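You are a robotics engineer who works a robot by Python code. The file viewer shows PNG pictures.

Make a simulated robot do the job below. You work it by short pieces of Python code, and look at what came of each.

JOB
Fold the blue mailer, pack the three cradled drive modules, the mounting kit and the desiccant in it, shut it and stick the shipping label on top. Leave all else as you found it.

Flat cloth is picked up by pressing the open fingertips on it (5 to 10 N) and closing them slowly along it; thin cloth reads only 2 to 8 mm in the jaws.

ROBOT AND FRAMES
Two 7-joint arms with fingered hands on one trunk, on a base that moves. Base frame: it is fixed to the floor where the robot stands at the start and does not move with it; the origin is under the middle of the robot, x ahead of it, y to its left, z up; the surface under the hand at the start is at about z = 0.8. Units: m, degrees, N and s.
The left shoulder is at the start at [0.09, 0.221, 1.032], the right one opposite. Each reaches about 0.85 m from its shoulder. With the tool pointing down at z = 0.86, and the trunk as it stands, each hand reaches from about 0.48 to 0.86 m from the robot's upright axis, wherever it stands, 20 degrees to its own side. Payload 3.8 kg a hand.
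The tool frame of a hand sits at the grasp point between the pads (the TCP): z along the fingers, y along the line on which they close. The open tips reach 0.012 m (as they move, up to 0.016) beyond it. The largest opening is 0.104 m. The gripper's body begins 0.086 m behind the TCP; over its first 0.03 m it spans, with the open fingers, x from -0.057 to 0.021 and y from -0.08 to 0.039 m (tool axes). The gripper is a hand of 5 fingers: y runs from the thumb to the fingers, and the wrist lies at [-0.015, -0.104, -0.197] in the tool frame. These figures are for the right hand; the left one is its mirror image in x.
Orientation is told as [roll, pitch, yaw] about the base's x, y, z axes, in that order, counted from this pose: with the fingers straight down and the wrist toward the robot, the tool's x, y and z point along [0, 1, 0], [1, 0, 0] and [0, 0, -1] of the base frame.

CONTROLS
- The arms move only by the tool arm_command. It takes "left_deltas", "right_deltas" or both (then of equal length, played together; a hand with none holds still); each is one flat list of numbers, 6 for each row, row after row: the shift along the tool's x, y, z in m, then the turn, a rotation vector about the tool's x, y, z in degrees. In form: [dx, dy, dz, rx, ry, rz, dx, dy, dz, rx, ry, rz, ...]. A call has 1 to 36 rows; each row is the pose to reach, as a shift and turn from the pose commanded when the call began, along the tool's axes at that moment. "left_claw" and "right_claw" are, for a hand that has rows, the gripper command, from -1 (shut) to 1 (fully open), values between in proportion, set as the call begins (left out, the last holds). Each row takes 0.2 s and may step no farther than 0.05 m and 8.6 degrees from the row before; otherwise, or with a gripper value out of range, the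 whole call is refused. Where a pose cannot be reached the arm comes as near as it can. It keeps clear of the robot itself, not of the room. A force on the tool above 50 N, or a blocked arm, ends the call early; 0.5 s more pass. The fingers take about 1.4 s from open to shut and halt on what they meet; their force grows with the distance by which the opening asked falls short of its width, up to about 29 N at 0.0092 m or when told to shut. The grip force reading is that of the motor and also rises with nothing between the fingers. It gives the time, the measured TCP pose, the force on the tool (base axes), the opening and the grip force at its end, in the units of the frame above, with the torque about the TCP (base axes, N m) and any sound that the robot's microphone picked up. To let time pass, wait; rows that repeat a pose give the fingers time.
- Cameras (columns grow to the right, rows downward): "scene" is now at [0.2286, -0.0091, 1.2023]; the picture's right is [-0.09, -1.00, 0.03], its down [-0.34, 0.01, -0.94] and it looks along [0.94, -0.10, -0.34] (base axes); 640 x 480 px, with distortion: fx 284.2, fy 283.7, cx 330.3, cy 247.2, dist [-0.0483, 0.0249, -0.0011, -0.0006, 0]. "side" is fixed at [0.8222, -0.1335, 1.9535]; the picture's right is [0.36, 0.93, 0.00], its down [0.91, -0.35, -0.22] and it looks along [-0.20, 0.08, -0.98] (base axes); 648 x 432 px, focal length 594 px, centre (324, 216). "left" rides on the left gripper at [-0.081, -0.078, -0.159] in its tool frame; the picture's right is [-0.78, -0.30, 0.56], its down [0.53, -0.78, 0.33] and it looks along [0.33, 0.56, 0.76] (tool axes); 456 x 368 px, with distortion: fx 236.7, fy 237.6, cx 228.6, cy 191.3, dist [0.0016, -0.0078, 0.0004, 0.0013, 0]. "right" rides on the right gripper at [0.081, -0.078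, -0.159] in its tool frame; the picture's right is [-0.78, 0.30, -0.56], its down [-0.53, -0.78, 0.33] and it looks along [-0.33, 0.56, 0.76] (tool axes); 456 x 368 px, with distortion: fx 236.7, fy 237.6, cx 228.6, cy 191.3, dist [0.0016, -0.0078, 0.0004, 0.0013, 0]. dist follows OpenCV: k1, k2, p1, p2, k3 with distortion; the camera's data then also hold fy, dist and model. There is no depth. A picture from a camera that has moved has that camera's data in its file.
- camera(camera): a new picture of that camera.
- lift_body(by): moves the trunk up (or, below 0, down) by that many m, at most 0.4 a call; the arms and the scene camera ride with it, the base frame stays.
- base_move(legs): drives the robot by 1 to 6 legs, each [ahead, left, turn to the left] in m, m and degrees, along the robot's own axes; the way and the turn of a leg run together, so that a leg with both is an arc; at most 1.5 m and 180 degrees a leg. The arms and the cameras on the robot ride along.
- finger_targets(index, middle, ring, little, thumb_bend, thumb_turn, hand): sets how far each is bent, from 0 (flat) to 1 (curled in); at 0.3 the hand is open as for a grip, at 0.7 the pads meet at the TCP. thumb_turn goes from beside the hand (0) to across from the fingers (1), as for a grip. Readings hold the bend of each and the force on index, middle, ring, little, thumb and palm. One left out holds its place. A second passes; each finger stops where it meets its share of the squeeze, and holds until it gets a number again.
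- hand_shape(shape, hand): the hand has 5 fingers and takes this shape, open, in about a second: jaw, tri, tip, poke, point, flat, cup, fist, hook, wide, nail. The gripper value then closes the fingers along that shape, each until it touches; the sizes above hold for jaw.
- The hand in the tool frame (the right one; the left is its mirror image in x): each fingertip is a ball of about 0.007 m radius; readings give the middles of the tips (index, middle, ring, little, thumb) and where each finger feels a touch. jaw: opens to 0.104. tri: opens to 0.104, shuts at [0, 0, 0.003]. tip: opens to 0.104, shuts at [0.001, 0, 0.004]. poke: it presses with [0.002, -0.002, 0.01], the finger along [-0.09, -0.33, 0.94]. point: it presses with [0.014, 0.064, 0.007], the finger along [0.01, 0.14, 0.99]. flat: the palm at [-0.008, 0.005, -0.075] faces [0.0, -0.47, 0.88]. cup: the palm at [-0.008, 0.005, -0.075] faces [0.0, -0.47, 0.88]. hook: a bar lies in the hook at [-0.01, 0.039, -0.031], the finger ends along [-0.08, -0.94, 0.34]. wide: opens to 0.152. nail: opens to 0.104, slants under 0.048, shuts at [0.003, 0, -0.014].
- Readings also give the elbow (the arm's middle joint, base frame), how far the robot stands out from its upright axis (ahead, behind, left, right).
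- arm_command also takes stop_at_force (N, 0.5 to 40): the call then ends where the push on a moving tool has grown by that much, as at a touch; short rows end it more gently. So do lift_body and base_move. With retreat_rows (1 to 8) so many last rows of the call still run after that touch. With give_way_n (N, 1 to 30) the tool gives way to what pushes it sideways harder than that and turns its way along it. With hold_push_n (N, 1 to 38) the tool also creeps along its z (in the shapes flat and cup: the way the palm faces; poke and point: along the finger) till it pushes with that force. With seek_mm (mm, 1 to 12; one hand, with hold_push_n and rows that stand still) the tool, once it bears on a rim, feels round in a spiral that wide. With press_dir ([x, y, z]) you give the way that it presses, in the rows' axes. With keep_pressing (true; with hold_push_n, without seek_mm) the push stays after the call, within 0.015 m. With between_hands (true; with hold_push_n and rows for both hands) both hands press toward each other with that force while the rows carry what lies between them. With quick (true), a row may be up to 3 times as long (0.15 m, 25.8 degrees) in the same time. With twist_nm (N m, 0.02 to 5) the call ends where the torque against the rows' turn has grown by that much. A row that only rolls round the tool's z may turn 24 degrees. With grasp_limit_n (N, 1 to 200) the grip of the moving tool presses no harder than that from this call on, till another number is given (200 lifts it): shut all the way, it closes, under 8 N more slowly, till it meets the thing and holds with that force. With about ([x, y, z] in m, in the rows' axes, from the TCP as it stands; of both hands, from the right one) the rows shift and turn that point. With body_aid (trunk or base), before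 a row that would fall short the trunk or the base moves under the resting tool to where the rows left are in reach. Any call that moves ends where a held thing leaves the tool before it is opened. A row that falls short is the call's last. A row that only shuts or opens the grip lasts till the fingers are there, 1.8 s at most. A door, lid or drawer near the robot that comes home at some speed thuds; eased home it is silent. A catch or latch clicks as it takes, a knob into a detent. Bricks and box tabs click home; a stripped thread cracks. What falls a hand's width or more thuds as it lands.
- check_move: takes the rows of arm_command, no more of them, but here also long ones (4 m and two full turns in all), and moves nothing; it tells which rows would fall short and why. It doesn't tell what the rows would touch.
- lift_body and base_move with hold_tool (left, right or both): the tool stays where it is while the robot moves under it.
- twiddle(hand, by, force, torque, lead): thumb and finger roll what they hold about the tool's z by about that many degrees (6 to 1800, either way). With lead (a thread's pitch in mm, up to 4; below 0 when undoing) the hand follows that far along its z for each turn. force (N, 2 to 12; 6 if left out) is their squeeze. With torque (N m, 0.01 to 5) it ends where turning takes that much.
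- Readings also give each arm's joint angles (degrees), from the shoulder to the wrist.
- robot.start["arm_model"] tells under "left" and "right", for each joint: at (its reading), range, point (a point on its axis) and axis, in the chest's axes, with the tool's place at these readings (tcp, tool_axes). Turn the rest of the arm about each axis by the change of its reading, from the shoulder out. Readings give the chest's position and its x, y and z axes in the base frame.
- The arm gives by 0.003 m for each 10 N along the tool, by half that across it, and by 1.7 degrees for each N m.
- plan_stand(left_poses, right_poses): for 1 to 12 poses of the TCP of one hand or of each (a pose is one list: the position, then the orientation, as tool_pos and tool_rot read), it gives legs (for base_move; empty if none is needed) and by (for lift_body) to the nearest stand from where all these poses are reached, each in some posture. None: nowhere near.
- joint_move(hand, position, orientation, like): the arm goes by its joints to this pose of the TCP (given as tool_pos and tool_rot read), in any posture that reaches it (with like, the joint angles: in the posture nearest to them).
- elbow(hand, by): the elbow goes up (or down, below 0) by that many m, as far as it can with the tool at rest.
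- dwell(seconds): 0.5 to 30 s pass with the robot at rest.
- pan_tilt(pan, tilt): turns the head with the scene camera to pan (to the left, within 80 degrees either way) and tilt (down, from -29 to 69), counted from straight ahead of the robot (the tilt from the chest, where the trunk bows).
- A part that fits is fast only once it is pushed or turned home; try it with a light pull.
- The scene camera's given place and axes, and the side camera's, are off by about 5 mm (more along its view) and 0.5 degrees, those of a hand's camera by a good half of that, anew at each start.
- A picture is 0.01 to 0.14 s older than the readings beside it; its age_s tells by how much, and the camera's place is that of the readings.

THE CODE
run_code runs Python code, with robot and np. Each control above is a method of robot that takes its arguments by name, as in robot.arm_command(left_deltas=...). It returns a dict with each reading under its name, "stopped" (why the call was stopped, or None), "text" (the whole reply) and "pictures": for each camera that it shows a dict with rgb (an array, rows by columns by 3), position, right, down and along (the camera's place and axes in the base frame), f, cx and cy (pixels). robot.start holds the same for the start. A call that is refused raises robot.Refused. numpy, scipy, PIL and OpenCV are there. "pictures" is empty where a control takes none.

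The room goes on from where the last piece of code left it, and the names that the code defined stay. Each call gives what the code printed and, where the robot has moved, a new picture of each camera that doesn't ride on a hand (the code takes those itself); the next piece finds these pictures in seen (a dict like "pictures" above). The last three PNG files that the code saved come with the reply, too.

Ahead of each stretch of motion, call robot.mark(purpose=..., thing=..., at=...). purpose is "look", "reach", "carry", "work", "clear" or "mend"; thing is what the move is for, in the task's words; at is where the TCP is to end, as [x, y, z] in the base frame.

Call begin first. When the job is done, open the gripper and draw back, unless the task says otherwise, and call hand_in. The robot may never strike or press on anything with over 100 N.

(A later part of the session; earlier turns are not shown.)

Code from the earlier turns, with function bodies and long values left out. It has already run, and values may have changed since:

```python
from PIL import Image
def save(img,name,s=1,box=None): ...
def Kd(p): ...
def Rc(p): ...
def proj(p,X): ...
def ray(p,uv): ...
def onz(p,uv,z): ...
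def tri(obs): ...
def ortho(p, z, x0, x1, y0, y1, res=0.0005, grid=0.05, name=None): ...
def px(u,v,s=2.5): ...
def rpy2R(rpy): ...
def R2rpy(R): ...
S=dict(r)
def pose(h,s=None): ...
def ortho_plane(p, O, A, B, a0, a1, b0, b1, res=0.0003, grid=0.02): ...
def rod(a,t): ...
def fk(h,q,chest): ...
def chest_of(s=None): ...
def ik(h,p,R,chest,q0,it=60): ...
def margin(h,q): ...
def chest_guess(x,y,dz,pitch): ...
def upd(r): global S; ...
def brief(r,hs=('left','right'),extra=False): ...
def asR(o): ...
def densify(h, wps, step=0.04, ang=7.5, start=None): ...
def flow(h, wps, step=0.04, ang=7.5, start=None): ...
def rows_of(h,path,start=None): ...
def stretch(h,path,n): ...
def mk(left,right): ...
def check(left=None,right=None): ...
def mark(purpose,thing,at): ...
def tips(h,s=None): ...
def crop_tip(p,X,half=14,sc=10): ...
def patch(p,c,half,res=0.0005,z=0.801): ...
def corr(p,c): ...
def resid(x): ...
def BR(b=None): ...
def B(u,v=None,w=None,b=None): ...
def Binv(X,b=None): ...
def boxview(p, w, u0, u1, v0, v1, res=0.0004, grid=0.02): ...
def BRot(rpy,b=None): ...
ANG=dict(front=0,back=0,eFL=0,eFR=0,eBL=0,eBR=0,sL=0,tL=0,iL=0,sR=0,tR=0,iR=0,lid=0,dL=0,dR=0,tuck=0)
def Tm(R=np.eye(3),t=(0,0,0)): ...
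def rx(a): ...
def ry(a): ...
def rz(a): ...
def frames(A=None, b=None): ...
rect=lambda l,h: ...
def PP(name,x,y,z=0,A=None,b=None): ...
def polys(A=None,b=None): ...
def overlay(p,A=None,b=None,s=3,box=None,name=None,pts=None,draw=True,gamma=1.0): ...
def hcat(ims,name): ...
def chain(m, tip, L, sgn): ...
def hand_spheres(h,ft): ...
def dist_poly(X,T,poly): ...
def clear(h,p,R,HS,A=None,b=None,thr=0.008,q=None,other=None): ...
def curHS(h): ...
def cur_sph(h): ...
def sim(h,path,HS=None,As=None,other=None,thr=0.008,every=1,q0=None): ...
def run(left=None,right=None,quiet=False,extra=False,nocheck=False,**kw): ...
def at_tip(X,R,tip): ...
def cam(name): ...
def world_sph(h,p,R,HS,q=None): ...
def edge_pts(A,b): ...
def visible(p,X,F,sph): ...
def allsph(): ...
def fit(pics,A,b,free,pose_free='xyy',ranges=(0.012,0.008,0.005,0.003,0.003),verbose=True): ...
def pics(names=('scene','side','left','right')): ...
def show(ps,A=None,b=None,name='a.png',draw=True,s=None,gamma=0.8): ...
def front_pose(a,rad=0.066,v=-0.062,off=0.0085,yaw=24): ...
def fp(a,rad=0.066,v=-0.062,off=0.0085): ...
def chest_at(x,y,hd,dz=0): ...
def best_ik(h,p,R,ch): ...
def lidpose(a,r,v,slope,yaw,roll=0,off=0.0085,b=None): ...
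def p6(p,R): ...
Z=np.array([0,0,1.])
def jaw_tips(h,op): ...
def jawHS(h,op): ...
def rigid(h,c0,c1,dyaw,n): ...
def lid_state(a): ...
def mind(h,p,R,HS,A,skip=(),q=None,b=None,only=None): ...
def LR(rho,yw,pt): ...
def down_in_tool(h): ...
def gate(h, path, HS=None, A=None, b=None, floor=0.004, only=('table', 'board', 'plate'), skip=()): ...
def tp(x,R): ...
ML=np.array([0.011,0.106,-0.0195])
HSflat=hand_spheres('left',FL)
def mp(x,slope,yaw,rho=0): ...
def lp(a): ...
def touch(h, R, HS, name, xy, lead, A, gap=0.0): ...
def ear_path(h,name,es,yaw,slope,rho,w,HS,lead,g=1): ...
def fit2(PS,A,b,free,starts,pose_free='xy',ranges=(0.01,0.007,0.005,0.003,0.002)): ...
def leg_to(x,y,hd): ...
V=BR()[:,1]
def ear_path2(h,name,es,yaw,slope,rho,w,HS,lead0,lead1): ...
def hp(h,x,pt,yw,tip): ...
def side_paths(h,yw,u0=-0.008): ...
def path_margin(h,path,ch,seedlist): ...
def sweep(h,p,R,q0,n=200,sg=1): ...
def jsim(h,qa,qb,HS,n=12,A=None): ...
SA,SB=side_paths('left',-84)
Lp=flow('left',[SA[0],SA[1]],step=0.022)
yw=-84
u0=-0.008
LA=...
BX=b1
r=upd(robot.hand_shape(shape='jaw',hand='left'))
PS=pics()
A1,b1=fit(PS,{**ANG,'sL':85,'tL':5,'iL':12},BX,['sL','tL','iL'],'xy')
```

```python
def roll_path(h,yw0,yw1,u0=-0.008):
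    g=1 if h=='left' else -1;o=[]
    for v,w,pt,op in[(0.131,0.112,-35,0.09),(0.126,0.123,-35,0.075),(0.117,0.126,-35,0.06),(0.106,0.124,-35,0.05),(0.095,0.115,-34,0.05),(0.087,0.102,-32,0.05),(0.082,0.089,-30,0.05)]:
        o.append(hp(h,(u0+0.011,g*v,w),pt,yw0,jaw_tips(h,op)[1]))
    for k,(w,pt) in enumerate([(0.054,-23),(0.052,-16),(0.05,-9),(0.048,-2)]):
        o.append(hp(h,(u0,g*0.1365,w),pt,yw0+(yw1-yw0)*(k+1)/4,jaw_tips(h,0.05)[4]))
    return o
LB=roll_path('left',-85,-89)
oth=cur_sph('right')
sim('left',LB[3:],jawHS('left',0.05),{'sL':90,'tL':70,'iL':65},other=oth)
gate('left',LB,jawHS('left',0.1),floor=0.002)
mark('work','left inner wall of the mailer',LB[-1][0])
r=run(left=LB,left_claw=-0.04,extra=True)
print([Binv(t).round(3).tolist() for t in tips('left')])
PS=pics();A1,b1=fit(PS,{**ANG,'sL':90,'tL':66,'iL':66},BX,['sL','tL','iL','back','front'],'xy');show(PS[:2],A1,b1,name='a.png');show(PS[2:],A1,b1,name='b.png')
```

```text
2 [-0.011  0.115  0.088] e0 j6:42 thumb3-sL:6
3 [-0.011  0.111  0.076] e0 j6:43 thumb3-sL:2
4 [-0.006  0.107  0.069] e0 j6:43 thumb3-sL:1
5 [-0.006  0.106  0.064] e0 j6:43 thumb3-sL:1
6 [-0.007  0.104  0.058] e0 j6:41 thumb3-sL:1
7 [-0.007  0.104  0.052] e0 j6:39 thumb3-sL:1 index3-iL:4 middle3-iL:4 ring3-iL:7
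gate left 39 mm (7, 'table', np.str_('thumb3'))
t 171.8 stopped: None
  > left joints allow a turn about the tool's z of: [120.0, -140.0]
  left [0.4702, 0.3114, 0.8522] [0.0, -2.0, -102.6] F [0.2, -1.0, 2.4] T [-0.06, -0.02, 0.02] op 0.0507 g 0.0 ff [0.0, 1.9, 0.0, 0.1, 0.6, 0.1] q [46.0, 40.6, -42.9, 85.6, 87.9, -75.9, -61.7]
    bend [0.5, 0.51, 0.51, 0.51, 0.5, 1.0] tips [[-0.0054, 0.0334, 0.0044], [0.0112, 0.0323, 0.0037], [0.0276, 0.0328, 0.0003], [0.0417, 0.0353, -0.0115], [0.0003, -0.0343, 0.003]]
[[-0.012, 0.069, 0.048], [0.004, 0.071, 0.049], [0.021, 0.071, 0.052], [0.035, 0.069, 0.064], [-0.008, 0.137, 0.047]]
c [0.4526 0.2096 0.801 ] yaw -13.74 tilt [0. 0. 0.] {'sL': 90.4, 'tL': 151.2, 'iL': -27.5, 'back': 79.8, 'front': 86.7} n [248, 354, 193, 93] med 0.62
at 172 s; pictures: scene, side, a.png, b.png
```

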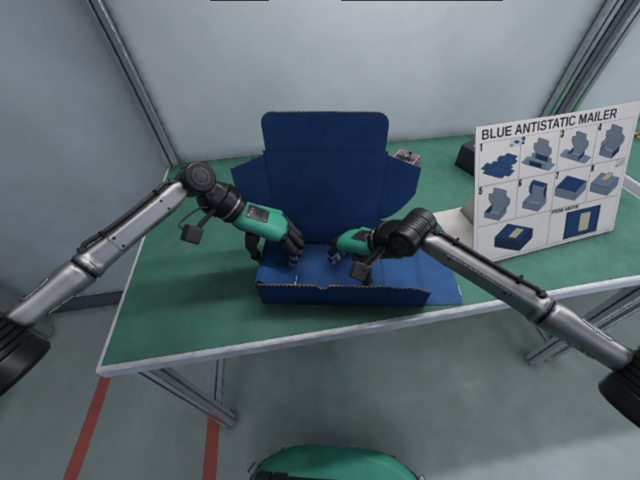

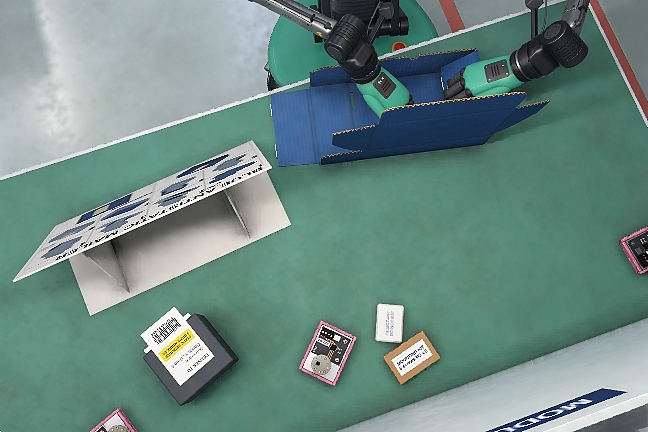

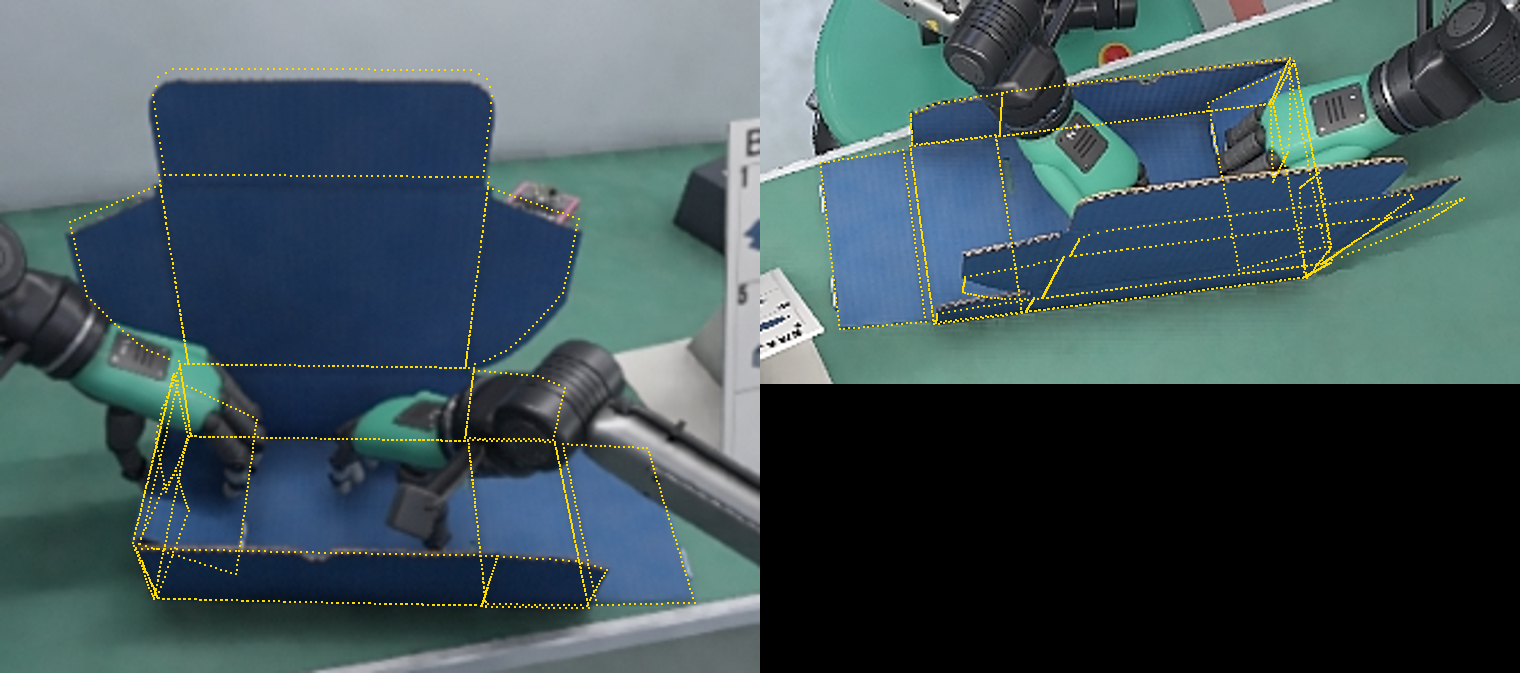

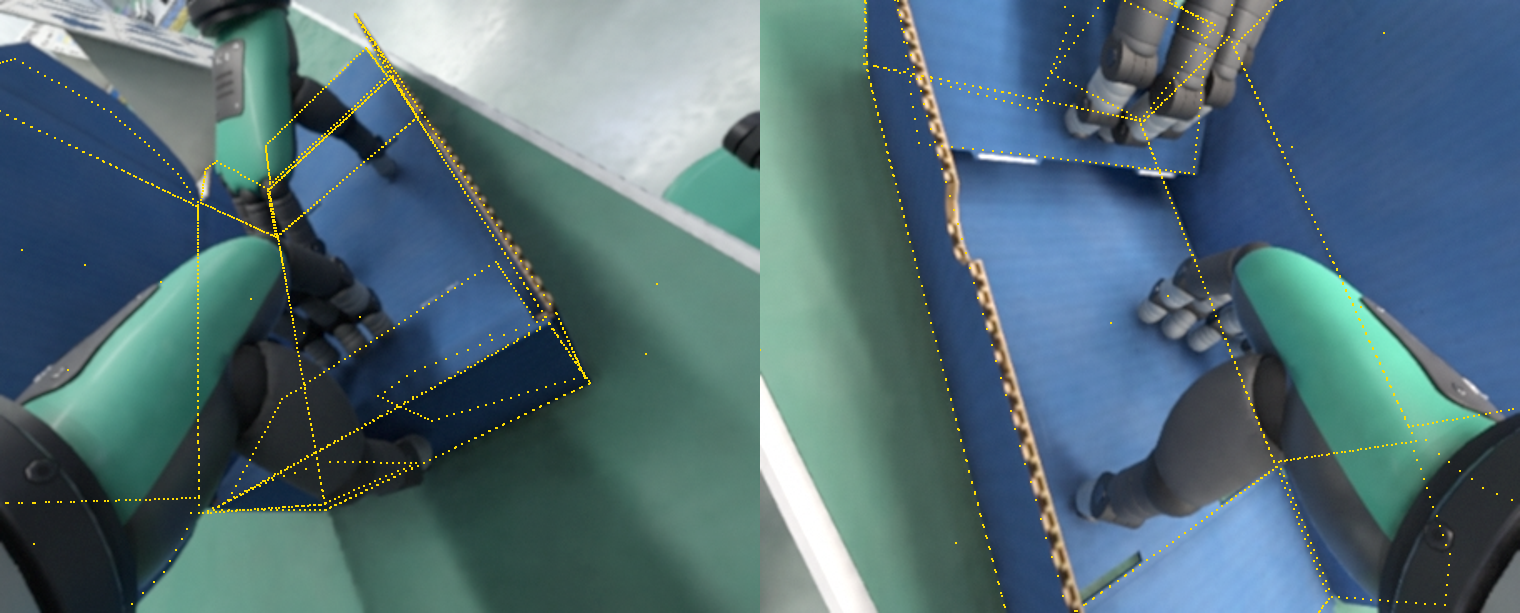

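```python
Rf=BRot([0,0,-90])
LC=[(B(-0.008,0.113,0.050),BRot([0,-1,-89.5])),(B(-0.008,0.121,0.047),Rf),(B(-0.008,0.1245,0.045),Rf)]+[(B(-0.008,0.1245,0.045),Rf)]*3
mark('work','left inner wall of the mailer',LC[-1][0])
r=run(left=LC,left_claw=-1,grasp_limit_n=22,extra=True)
print([Binv(t).round(3).tolist() for t in tips('left')])
ANG.update(sL=90,tL=90,iL=90,eFL=90,eBL=90)
PS=pics();A1,b1=fit(PS,{**ANG,'back':85},BX,['back','front'],'xy');show(PS[:2],A1,b1,name='a.png');show(PS[2:],A1,b1,name='b.png',draw=False)
```

```text
t 173.5 stopped: None
  > left joints allow a turn about the tool's z of: [120.0, -150.0]
  left [0.4746, 0.3314, 0.844] [-0.2, 0.3, -103.9] F [-1.1, -3.3, -0.4] T [-0.03, -0.01, 0.03] op 0.0338 g 5.2 ff [2.1, 1.1, 0.0, 0.1, 0.0, 0.1] q [46.3, 41.7, -43.2, 84.2, 87.7, -77.6, -64.2]
    bend [0.56, 0.56, 0.56, 0.61, 0.58, 1.0] tips [[-0.0064, 0.0252, 0.0036], [0.0112, 0.0243, 0.0032], [0.0285, 0.0255, -0.0009], [0.0424, 0.0211, -0.0117], [-0.0011, -0.0192, 0.0018]]
[[-0.015, 0.098, 0.039], [0.003, 0.099, 0.04], [0.02, 0.098, 0.044], [0.034, 0.102, 0.054], [-0.009, 0.143, 0.041]]
c [0.4525 0.2103 0.801 ] yaw -13.73 tilt [0. 0. 0.] {'back': 84.4, 'front': 86.3} n [296, 369, 188, 82] med 0.48
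at 174 s; pictures: scene, side, a.png, b.png
```

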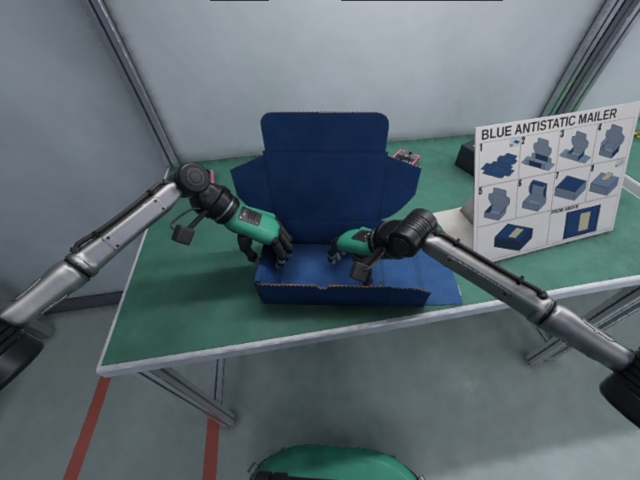

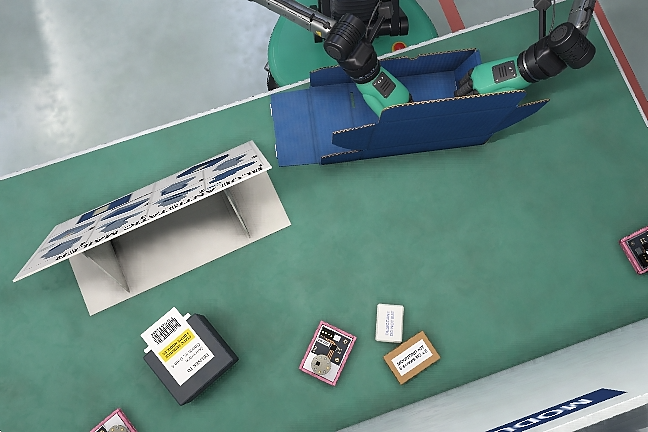

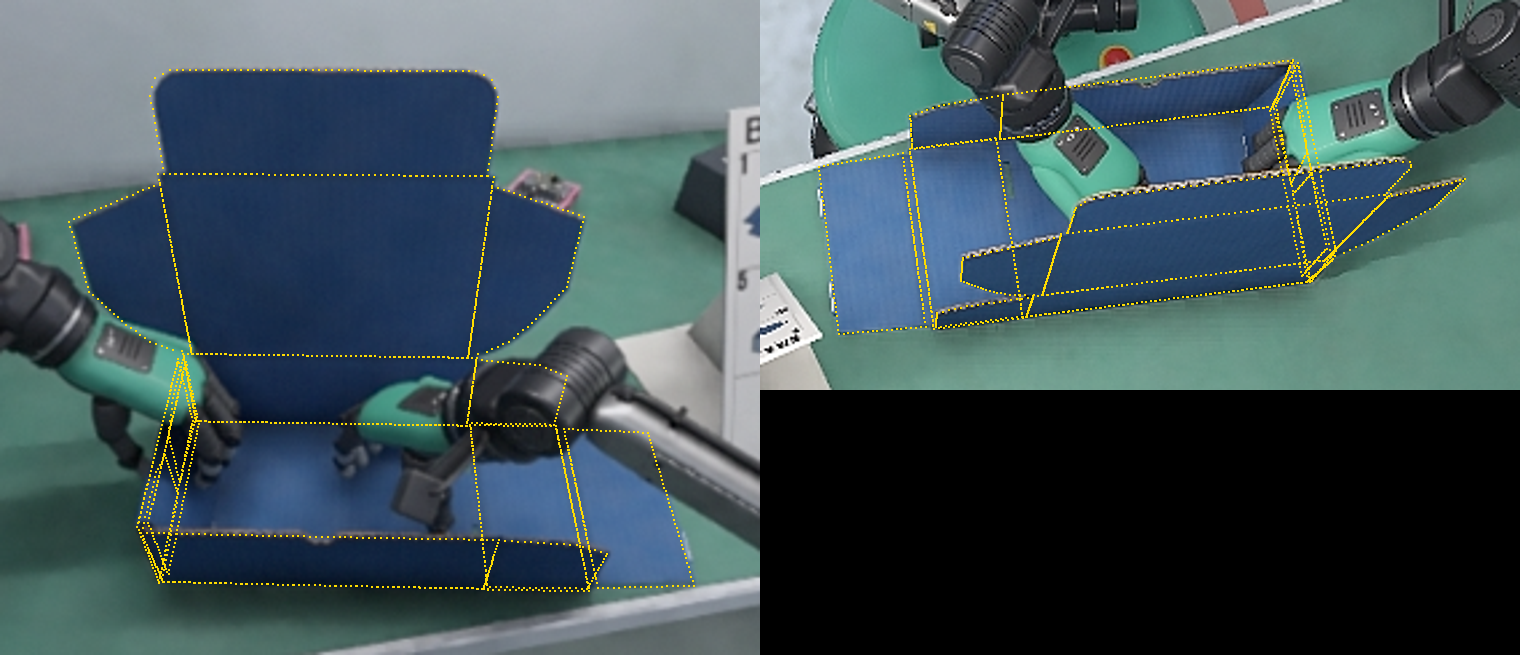

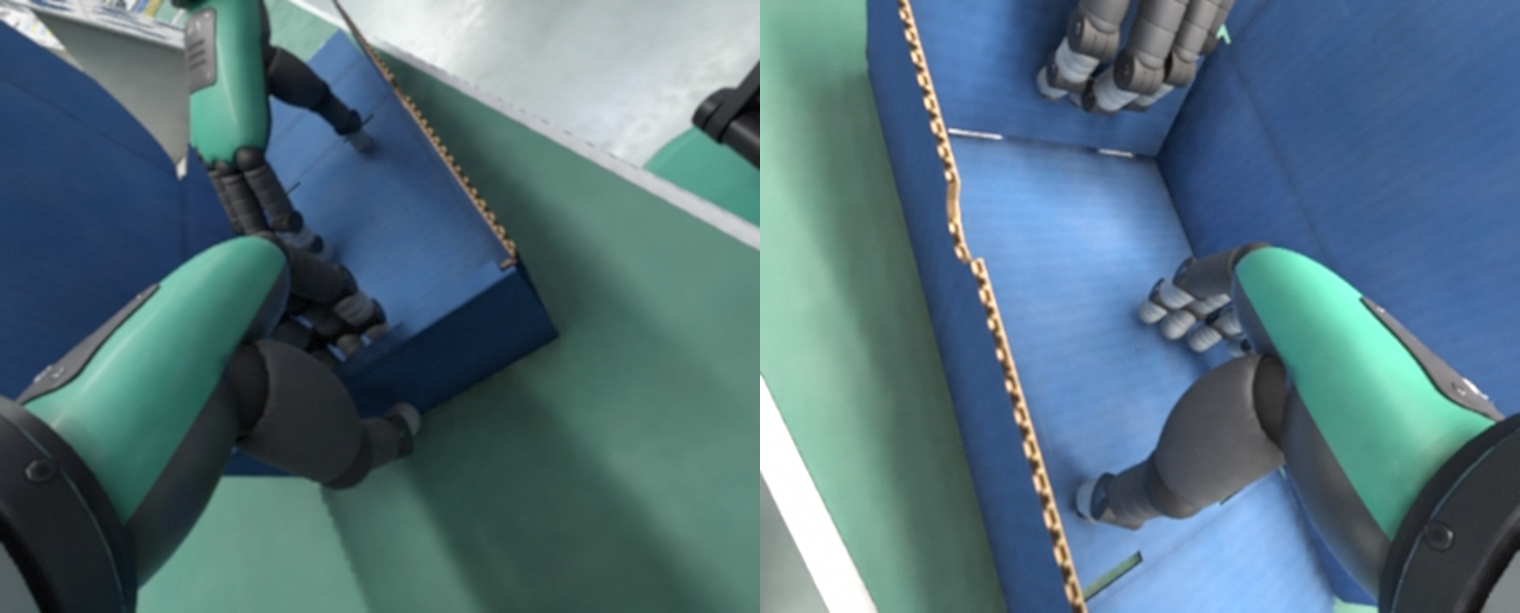

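```python
r=run(left=[pose('left')]*3,left_claw=-1,extra=True)
print([Binv(t).round(3).tolist() for t in tips('left')])
PS=pics();show(PS[2:],A1,b1,name='b.png',draw=False)
```

```text
t 175.4 stopped: None
  > left joints allow a turn about the tool's z of: [120.0, -150.0]
  left [0.4746, 0.3312, 0.8445] [-0.2, 0.2, -103.9] F [-1.9, -3.8, 0.9] T [-0.07, -0.04, -0.04] op 0.0209 g 19.5 ff [9.1, 5.2, 0.9, 0.4, 11.8, 0.1] q [46.3, 41.7, -43.2, 84.2, 87.8, -77.6, -64.3]
    bend [0.61, 0.61, 0.62, 0.66, 0.62, 1.0] tips [[-0.006, 0.0185, 0.0035], [0.0104, 0.0192, 0.0038], [0.0278, 0.0175, -0.0007], [0.0423, 0.0149, -0.0124], [-0.0011, -0.0121, 0.0007]]
[[-0.014, 0.105, 0.04], [0.002, 0.104, 0.04], [0.02, 0.106, 0.044], [0.034, 0.108, 0.056], [-0.009, 0.135, 0.043]]
at 176 s; pictures: scene, side, b.png
```

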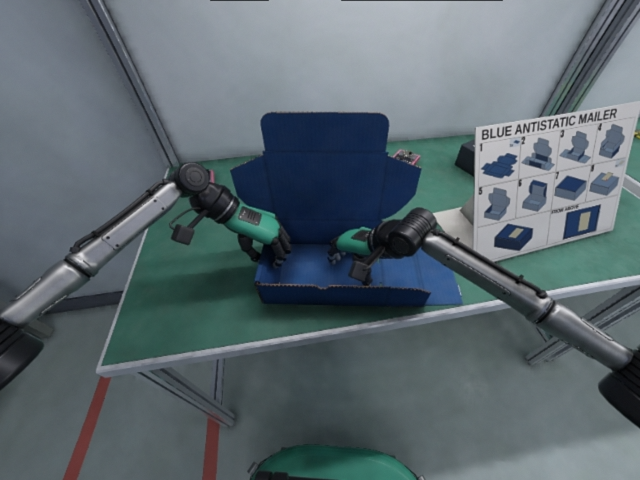

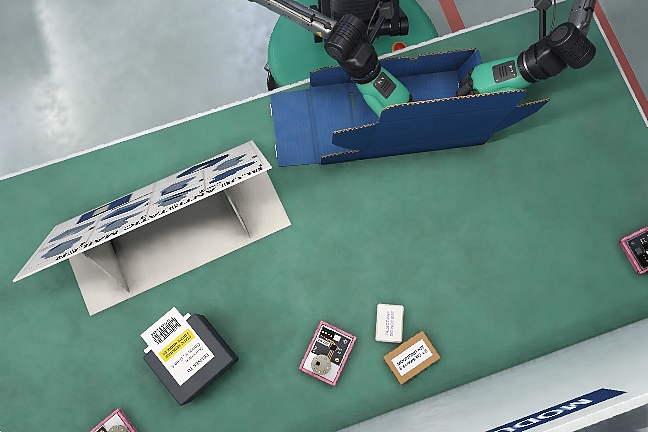

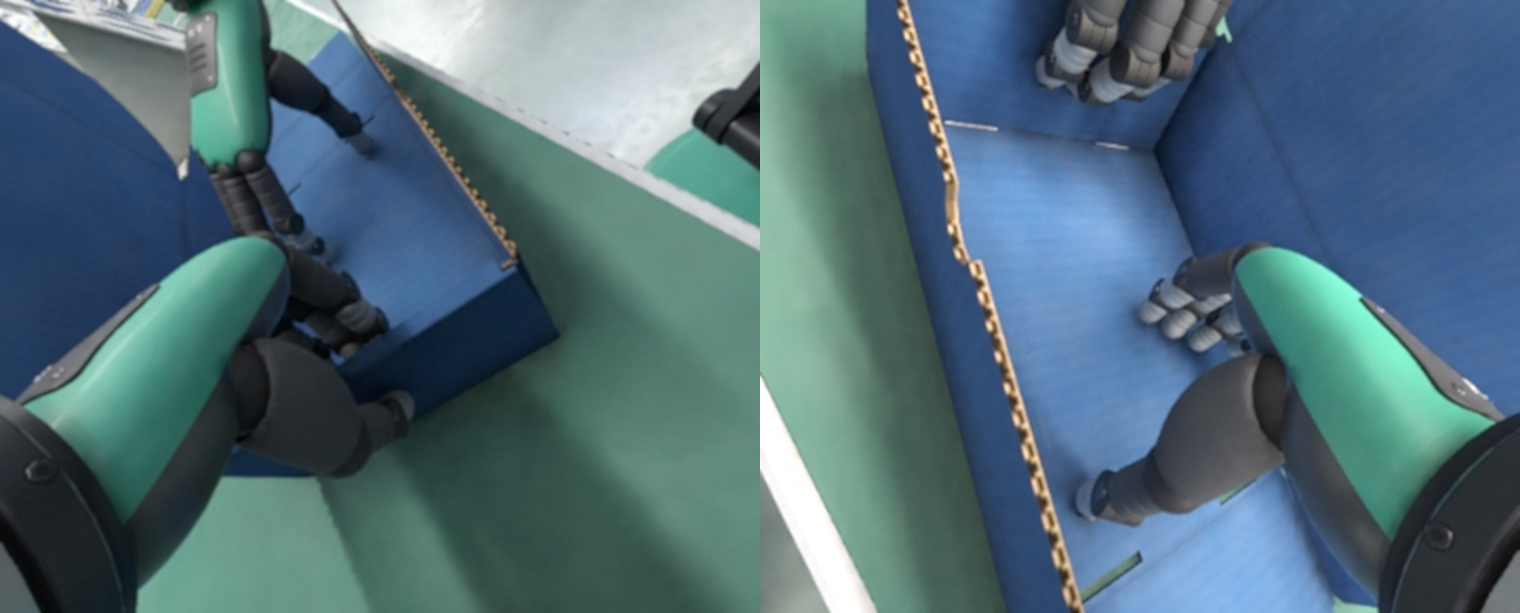

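```python
print(S['text'])
p=PS[3];I=Image.fromarray(p['rgb']).crop((90,40,270,130)).resize((1440,720),Image.BICUBIC);I.save('a.png')
for uv in[(115,74),(141,77),(203,86),(221,88.5)]: print(Binv(onz(p,uv,0.805)).round(4))
```

```text
clock: 175.4
left_tool_pos: [0.4746, 0.3312, 0.8445]
left_tool_rot: [-0.2, 0.2, -103.9]
left_contact_force: [-1.9, -3.8, 0.9]
left_mean force: [-1.0, -3.43, 0.53]
left_ft_torque: [-0.07, -0.04, -0.04]
left_opening: 0.0209
left_grip_force: 19.5
left_shape: jaw
left_bend: [0.61, 0.61, 0.62, 0.66, 0.62, 1.0]
left_finger forces: [9.1, 5.2, 0.9, 0.4, 11.8, 0.1]
left_fingertips: [[-0.006, 0.0185, 0.0035], [0.0104, 0.0192, 0.0038], [0.0278, 0.0175, -0.0007], [0.0423, 0.0149, -0.0124], [-0.0011, -0.0121, 0.0007]]
left_touch: [[-0.0054, 0.014, 0.0051], [0.0109, 0.0139, 0.0055], [0.0286, 0.0122, 0.0009], [0.0424, 0.0084, -0.011], [-0.0008, -0.0073, 0.0007]]
left_joint angles: [46.3, 41.7, -43.2, 84.2, 87.8, -77.6, -64.3]
left_elbow: [0.2539, 0.6305, 1.0332]
right_tool_pos: [0.4321, 0.1594, 0.8142]
right_tool_rot: [0.2, -0.7, 31.9]
right_contact_force: [2.2, 0.1, 25.0]
right_mean force: [2.47, -0.14, 24.68]
right_still pressing with: 26
right_ft_torque: [0.12, -0.52, -0.17]
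right_opening: 0.0848
right_grip_force: 0.0
right_shape: jaw
right_bend: [0.38, 0.38, 0.38, 0.39, 0.37, 0.98]
right_finger forces: [0.0, 17.6, 0.1, 0.0, 7.4, 0.0]
right_fingertips: [[0.0059, 0.0489, 0.0034], [-0.0109, 0.0487, 0.0049], [-0.0288, 0.0505, -0.0003], [-0.0432, 0.048, -0.0143], [-0.0006, -0.05, 0.0024]]
right_touch: [-, [-0.0091, 0.0498, 0.0124], -, -, [0.003, -0.0564, 0.0101]]
right_joint angles: [47.0, 29.4, -59.9, 94.9, 46.3, -56.6, 5.8]
right_elbow: [0.0744, -0.0859, 1.0082]
left joints allow a turn about the tool's z of: [120.0, -150.0]
trunk travel left (down, up): [-0.269, 0.187]
robot x, y, heading: [-0.0487, 0.2987, -15.7]
stands out: [0.576, 0.352, 0.479, 0.42]
chest position: [-0.054, 0.3013, 1.1982]
chest axes: [[0.9583, -0.2708, -0.0909], [0.2719, 0.9623, 0.0004], [0.0874, -0.0252, 0.9959]]
head pan, tilt: [4.0, 44.0]
[[-0.0543  0.0982  0.004 ]]
[[-0.0323  0.099   0.004 ]]
[[0.0343 0.0992 0.004 ]]
[[0.059  0.0994 0.004 ]]
at 176 s; pictures: a.png
```

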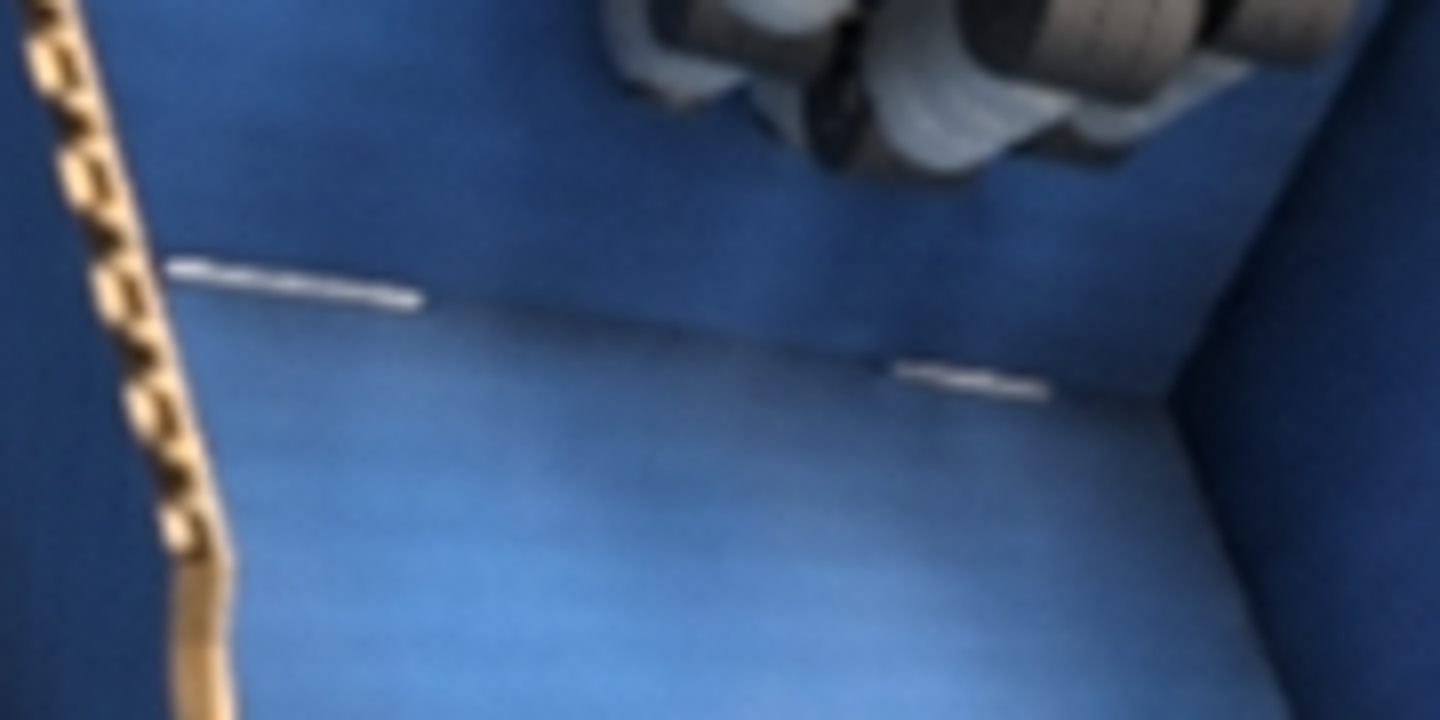

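```python
p0,Rl=pose('left')
r=run(left=[(p0+0.001*V+0.001*Z,Rl),(p0+0.002*V+0.002*Z,Rl)]+[(p0+0.002*V+0.002*Z,Rl)]*4,left_claw=-1,grasp_limit_n=200,extra=True)
print([Binv(t).round(3).tolist() for t in tips('left')])
PS=pics();show(PS[2:],A1,b1,name='b.png',draw=False)
```

```text
t 177.4 stopped: None
  > left joints allow a turn about the tool's z of: [120.0, -150.0]
  left [0.4755, 0.335, 0.8451] [-0.3, 0.3, -104.0] F [-0.8, 0.6, -4.4] T [0.0, 0.04, -0.1] op 0.0113 g 29.1 ff [12.5, 5.7, 1.0, 1.2, 21.0, 0.0] q [46.2, 42.0, -43.0, 84.2, 87.9, -77.8, -64.5]
    bend [0.67, 0.67, 0.67, 0.68, 0.66, 1.0] tips [[-0.0049, 0.0115, 0.0031], [0.011, 0.0111, 0.003], [0.0273, 0.0132, -0.0018], [0.0422, 0.0119, -0.012], [-0.0007, -0.0069, 0.0001]]
[[-0.013, 0.116, 0.041], [0.003, 0.116, 0.041], [0.019, 0.114, 0.046], [0.034, 0.115, 0.056], [-0.009, 0.134, 0.044]]
at 177 s; pictures: scene, side, b.png
```

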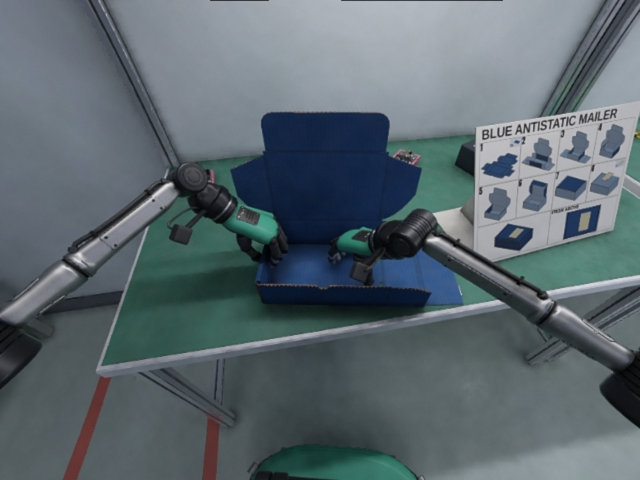

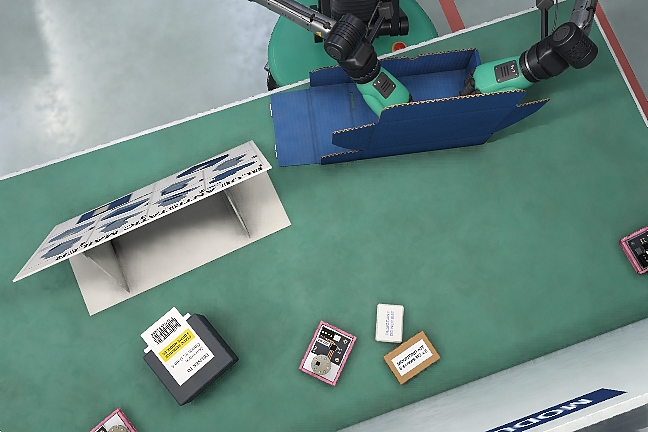

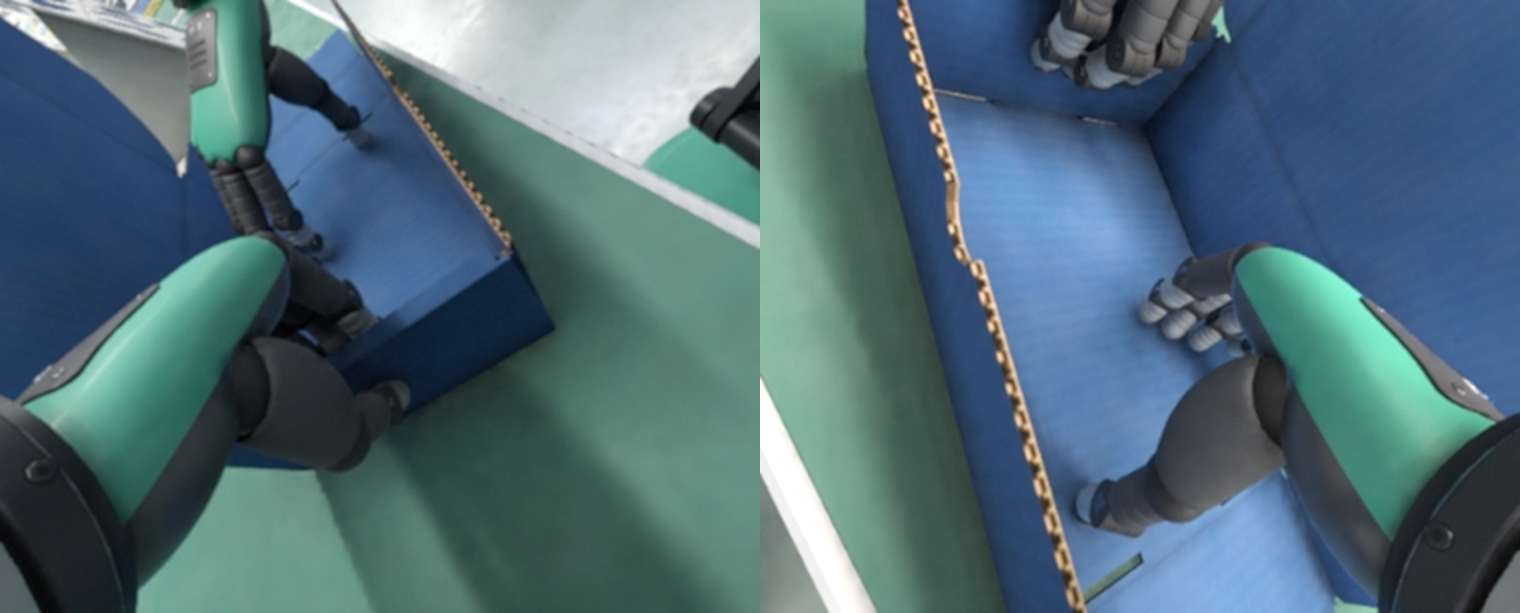

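```python
print([l for l in S['text'].split('\n') if not l.startswith(('left_','right_'))])
p=cam('right');I=Image.fromarray(p['rgb']).crop((90,30,270,120)).resize((1440,720),Image.BICUBIC);I=I.point(lambda x:int(255*(x/255)**0.7));I.save('a.png')
for uv in[(107,54.5),(137,60),(195,71),(213,74)]: print(Binv(onz(p,uv,0.805)).round(4))
p=cam('left');I=Image.fromarray(p['rgb']).crop((170,120,350,270)).resize((1080,900),Image.BICUBIC);I=I.point(lambda x:int(255*(x/255)**0.6));I.save('b.png')
```

```text
['clock: 177.4', "left joints allow a turn about the tool's z of: [120.0, -150.0]", 'trunk travel left (down, up): [-0.269, 0.187]', 'robot x, y, heading: [-0.0487, 0.2988, -15.7]', 'stands out: [0.576, 0.352, 0.48, 0.42]', 'chest position: [-0.0536, 0.3018, 1.1981]', 'chest axes: [[0.9583, -0.2707, -0.0912], [0.2718, 0.9624, 0.0], [0.0878, -0.0248, 0.9958]]', 'head pan, tilt: [4.0, 44.0]']
[[-0.0577  0.1156  0.004 ]]
[[-0.0326  0.116   0.004 ]]
[[0.0292 0.1164 0.004 ]]
[[0.0535 0.1172 0.004 ]]
at 177 s; pictures: a.png, b.png
```

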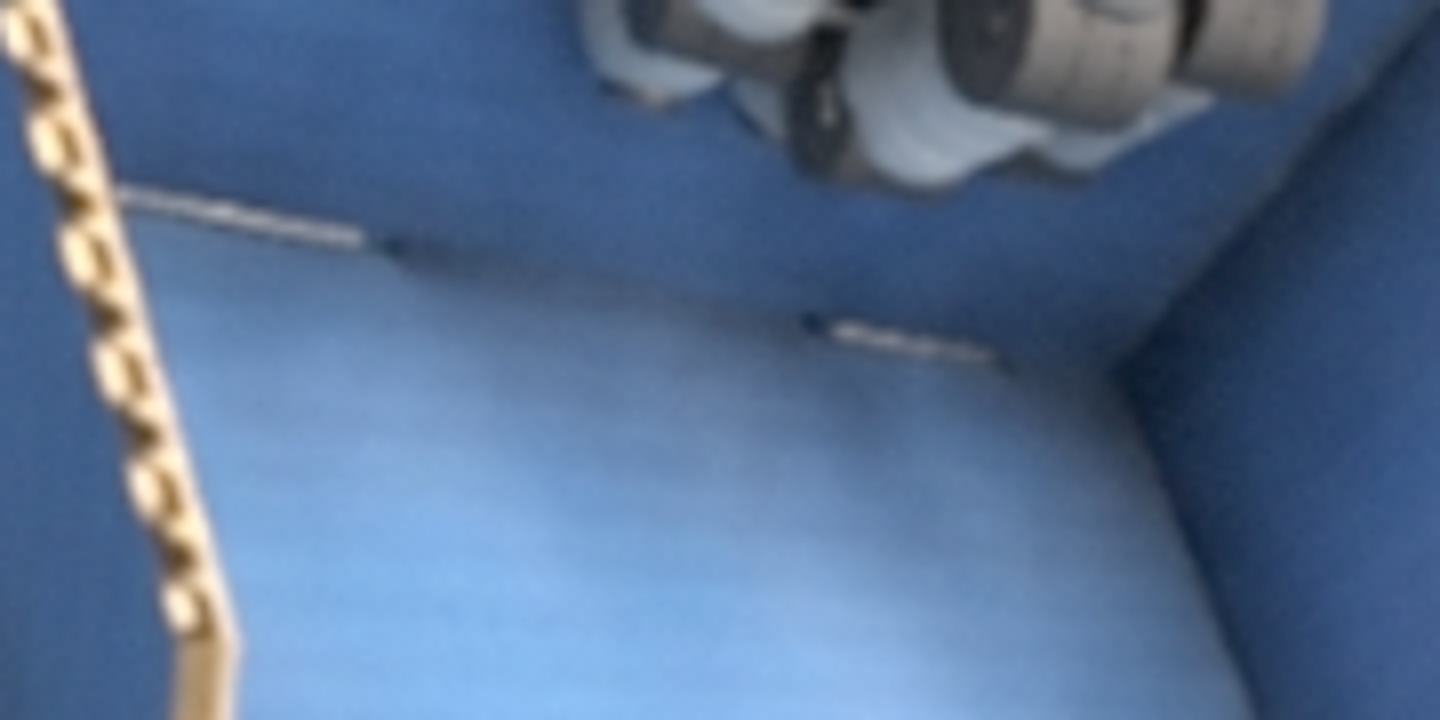

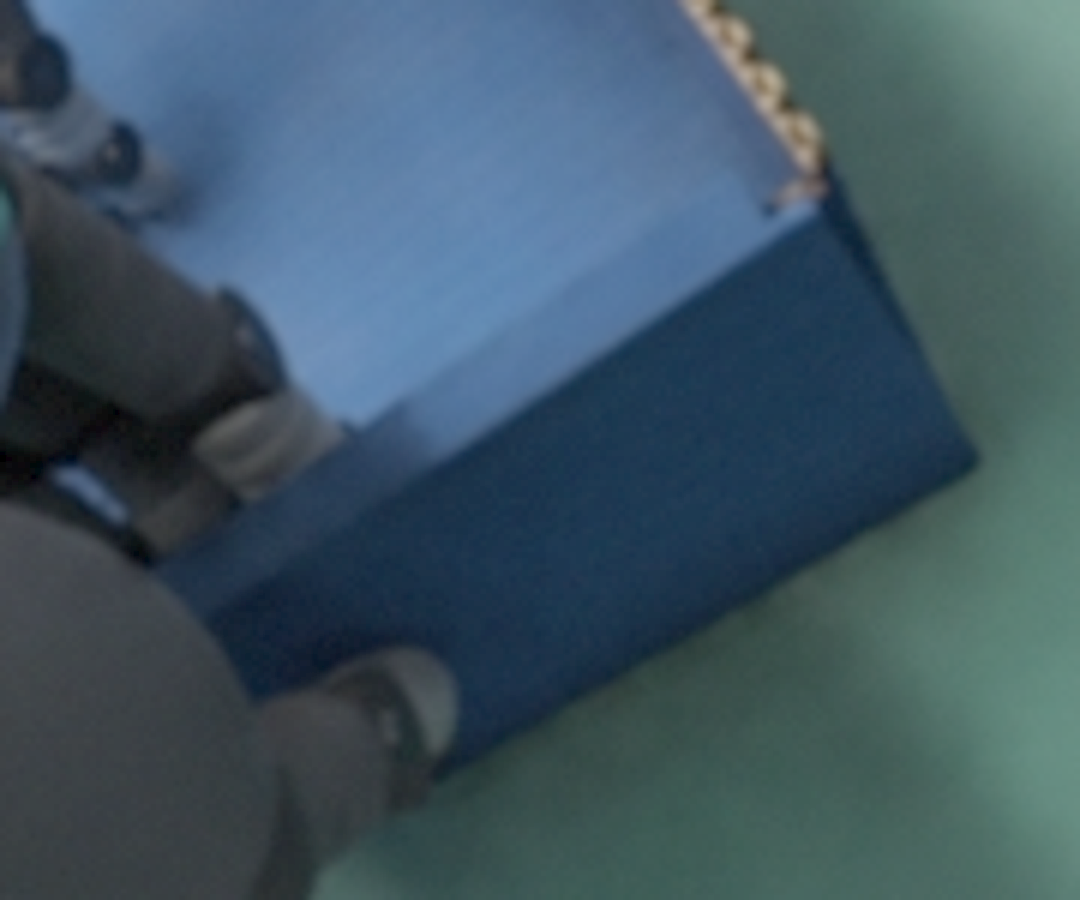

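```python
p0,Rl=pose('left')
r=run(left=[(p0+0.0005*V-0.002*Z,Rl),(p0+0.001*V-0.004*Z,Rl),(p0+0.001*V-0.005*Z,Rl),(p0+0.001*V-0.005*Z,Rl)],extra=True)
print([l for l in S['text'].split('\n') if not l.startswith(('left_','right_'))])
p=cam('right');I=Image.fromarray(p['rgb']).crop((90,30,270,120)).resize((1440,720),Image.BICUBIC);I=I.point(lambda x:int(255*(x/255)**0.7));I.save('a.png')
```

```text
t 178.5 stopped: None
  > left joints allow a turn about the tool's z of: [120.0, -150.0]
  left [0.4756, 0.3356, 0.8444] [0.0, 0.1, -104.2] F [-3.7, 2.2, 3.9] T [-0.04, 0.0, -0.16] op 0.0109 g 29.2 ff [12.7, 6.3, 1.2, 2.6, 23.6, 0.0] q [46.1, 41.9, -42.9, 83.9, 88.0, -77.7, -65.0]
    bend [0.68, 0.67, 0.67, 0.69, 0.66, 1.0] tips [[-0.0054, 0.011, 0.0027], [0.011, 0.0111, 0.003], [0.0273, 0.0132, -0.0018], [0.0435, 0.0118, -0.0138], [-0.0007, -0.0069, 0.0001]]
['clock: 178.5', "left joints allow a turn about the tool's z of: [120.0, -150.0]", 'trunk travel left (down, up): [-0.269, 0.187]', 'robot x, y, heading: [-0.0487, 0.2987, -15.7]', 'stands out: [0.575, 0.352, 0.479, 0.42]', 'chest position: [-0.0546, 0.3014, 1.197]', 'chest axes: [[0.9584, -0.2707, -0.0901], [0.2718, 0.9623, 0.0001], [0.0867, -0.0246, 0.9959]]', 'head pan, tilt: [4.0, 44.0]']
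at 179 s; pictures: scene, side, a.png
```

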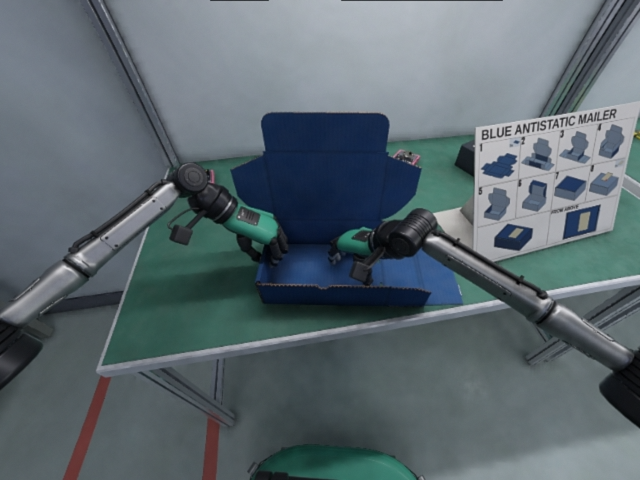

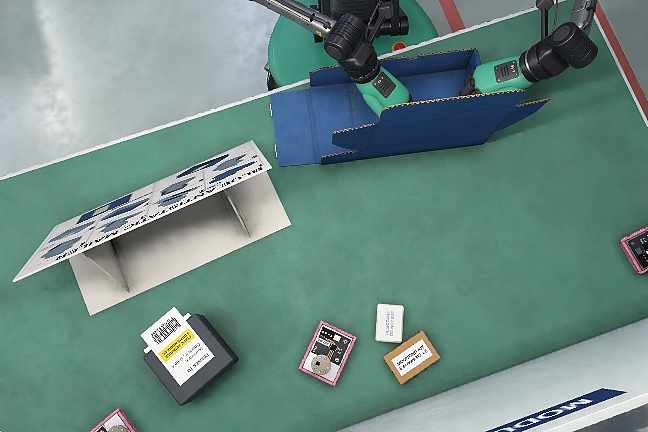

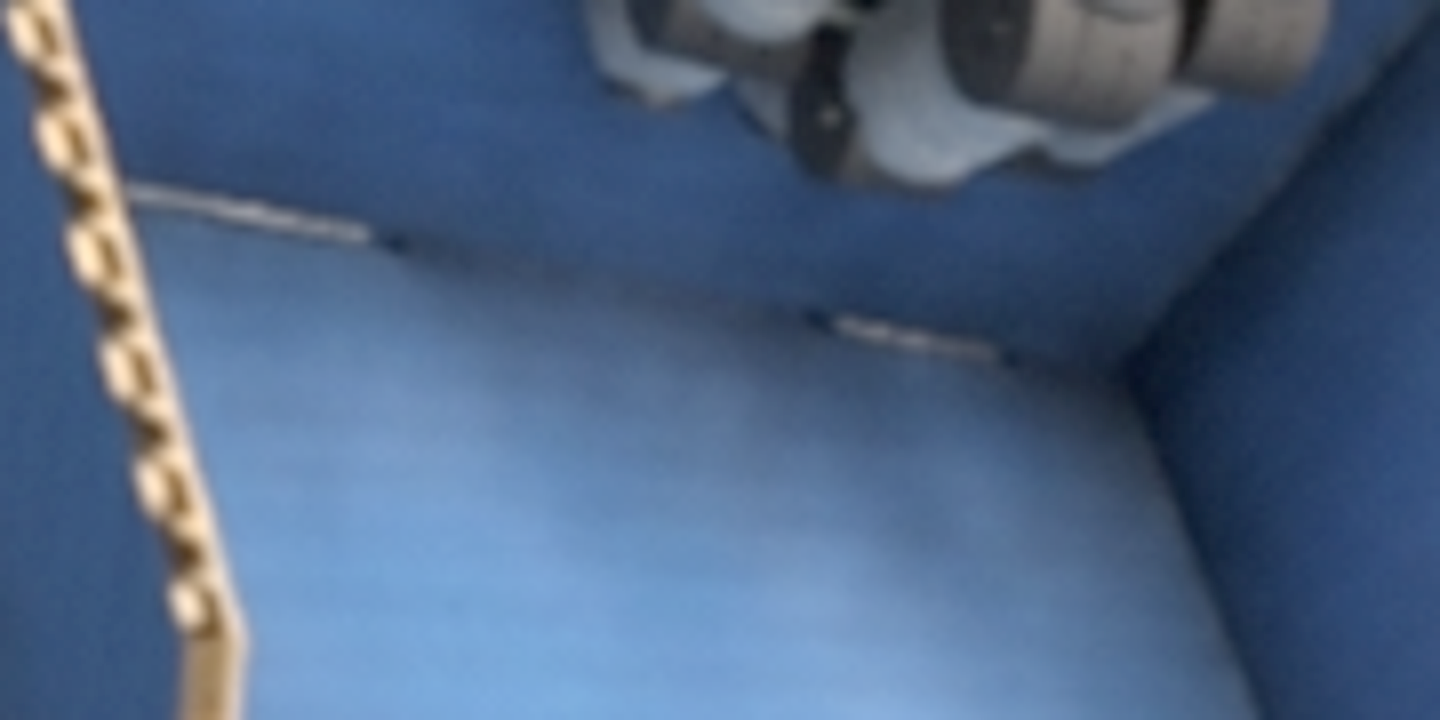

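```python
P_before=cam('right')
p0,Rl=pose('left')
mark('work','left inner wall of the mailer',p0)
r=run(left=[(p0+0.002*Z,Rl)]*2,left_claw=-0.45,extra=True)
print([Binv(t).round(3).tolist() for t in tips('left')])
print([l for l in S['text'].split('\n') if not l.startswith(('left_','right_'))])
PS=pics();p=PS[3]
I=Image.fromarray(p['rgb']).crop((90,30,270,120)).resize((1440,720),Image.BICUBIC);I=I.point(lambda x:int(255*(x/255)**0.7));I.save('a.png')
show(PS[2:],A1,b1,name='b.png',draw=False)
```

```text
t 179.4 stopped: None
  > left joints allow a turn about the tool's z of: [120.0, -150.0]
  left [0.4761, 0.334, 0.8448] [-0.1, 0.3, -104.0] F [0.3, 0.0, 0.7] T [0.01, 0.02, -0.03] op 0.0185 g 0.1 ff [0.1, 0.0, 0.0, 0.0, 0.1, 0.0] q [46.2, 41.9, -43.0, 83.9, 87.8, -77.6, -64.7]
    bend [0.64, 0.64, 0.64, 0.66, 0.64, 1.0] tips [[-0.0068, 0.0146, 0.0046], [0.0114, 0.0165, 0.0026], [0.0263, 0.0153, -0.0018], [0.0429, 0.0149, -0.0119], [-0.0014, -0.0114, 0.0008]]
[[-0.014, 0.112, 0.039], [0.004, 0.11, 0.041], [0.019, 0.111, 0.045], [0.036, 0.111, 0.056], [-0.009, 0.138, 0.043]]
['clock: 179.4', "left joints allow a turn about the tool's z of: [120.0, -150.0]", 'trunk travel left (down, up): [-0.269, 0.187]', 'robot x, y, heading: [-0.0486, 0.2987, -15.7]', 'stands out: [0.575, 0.352, 0.479, 0.42]', 'chest position: [-0.0546, 0.3019, 1.1983]', 'chest axes: [[0.9583, -0.2709, -0.0909], [0.272, 0.9623, 0.0002], [0.0874, -0.0249, 0.9959]]', 'head pan, tilt: [4.0, 44.0]']
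at 180 s; pictures: scene, side, a.png, b.png
```

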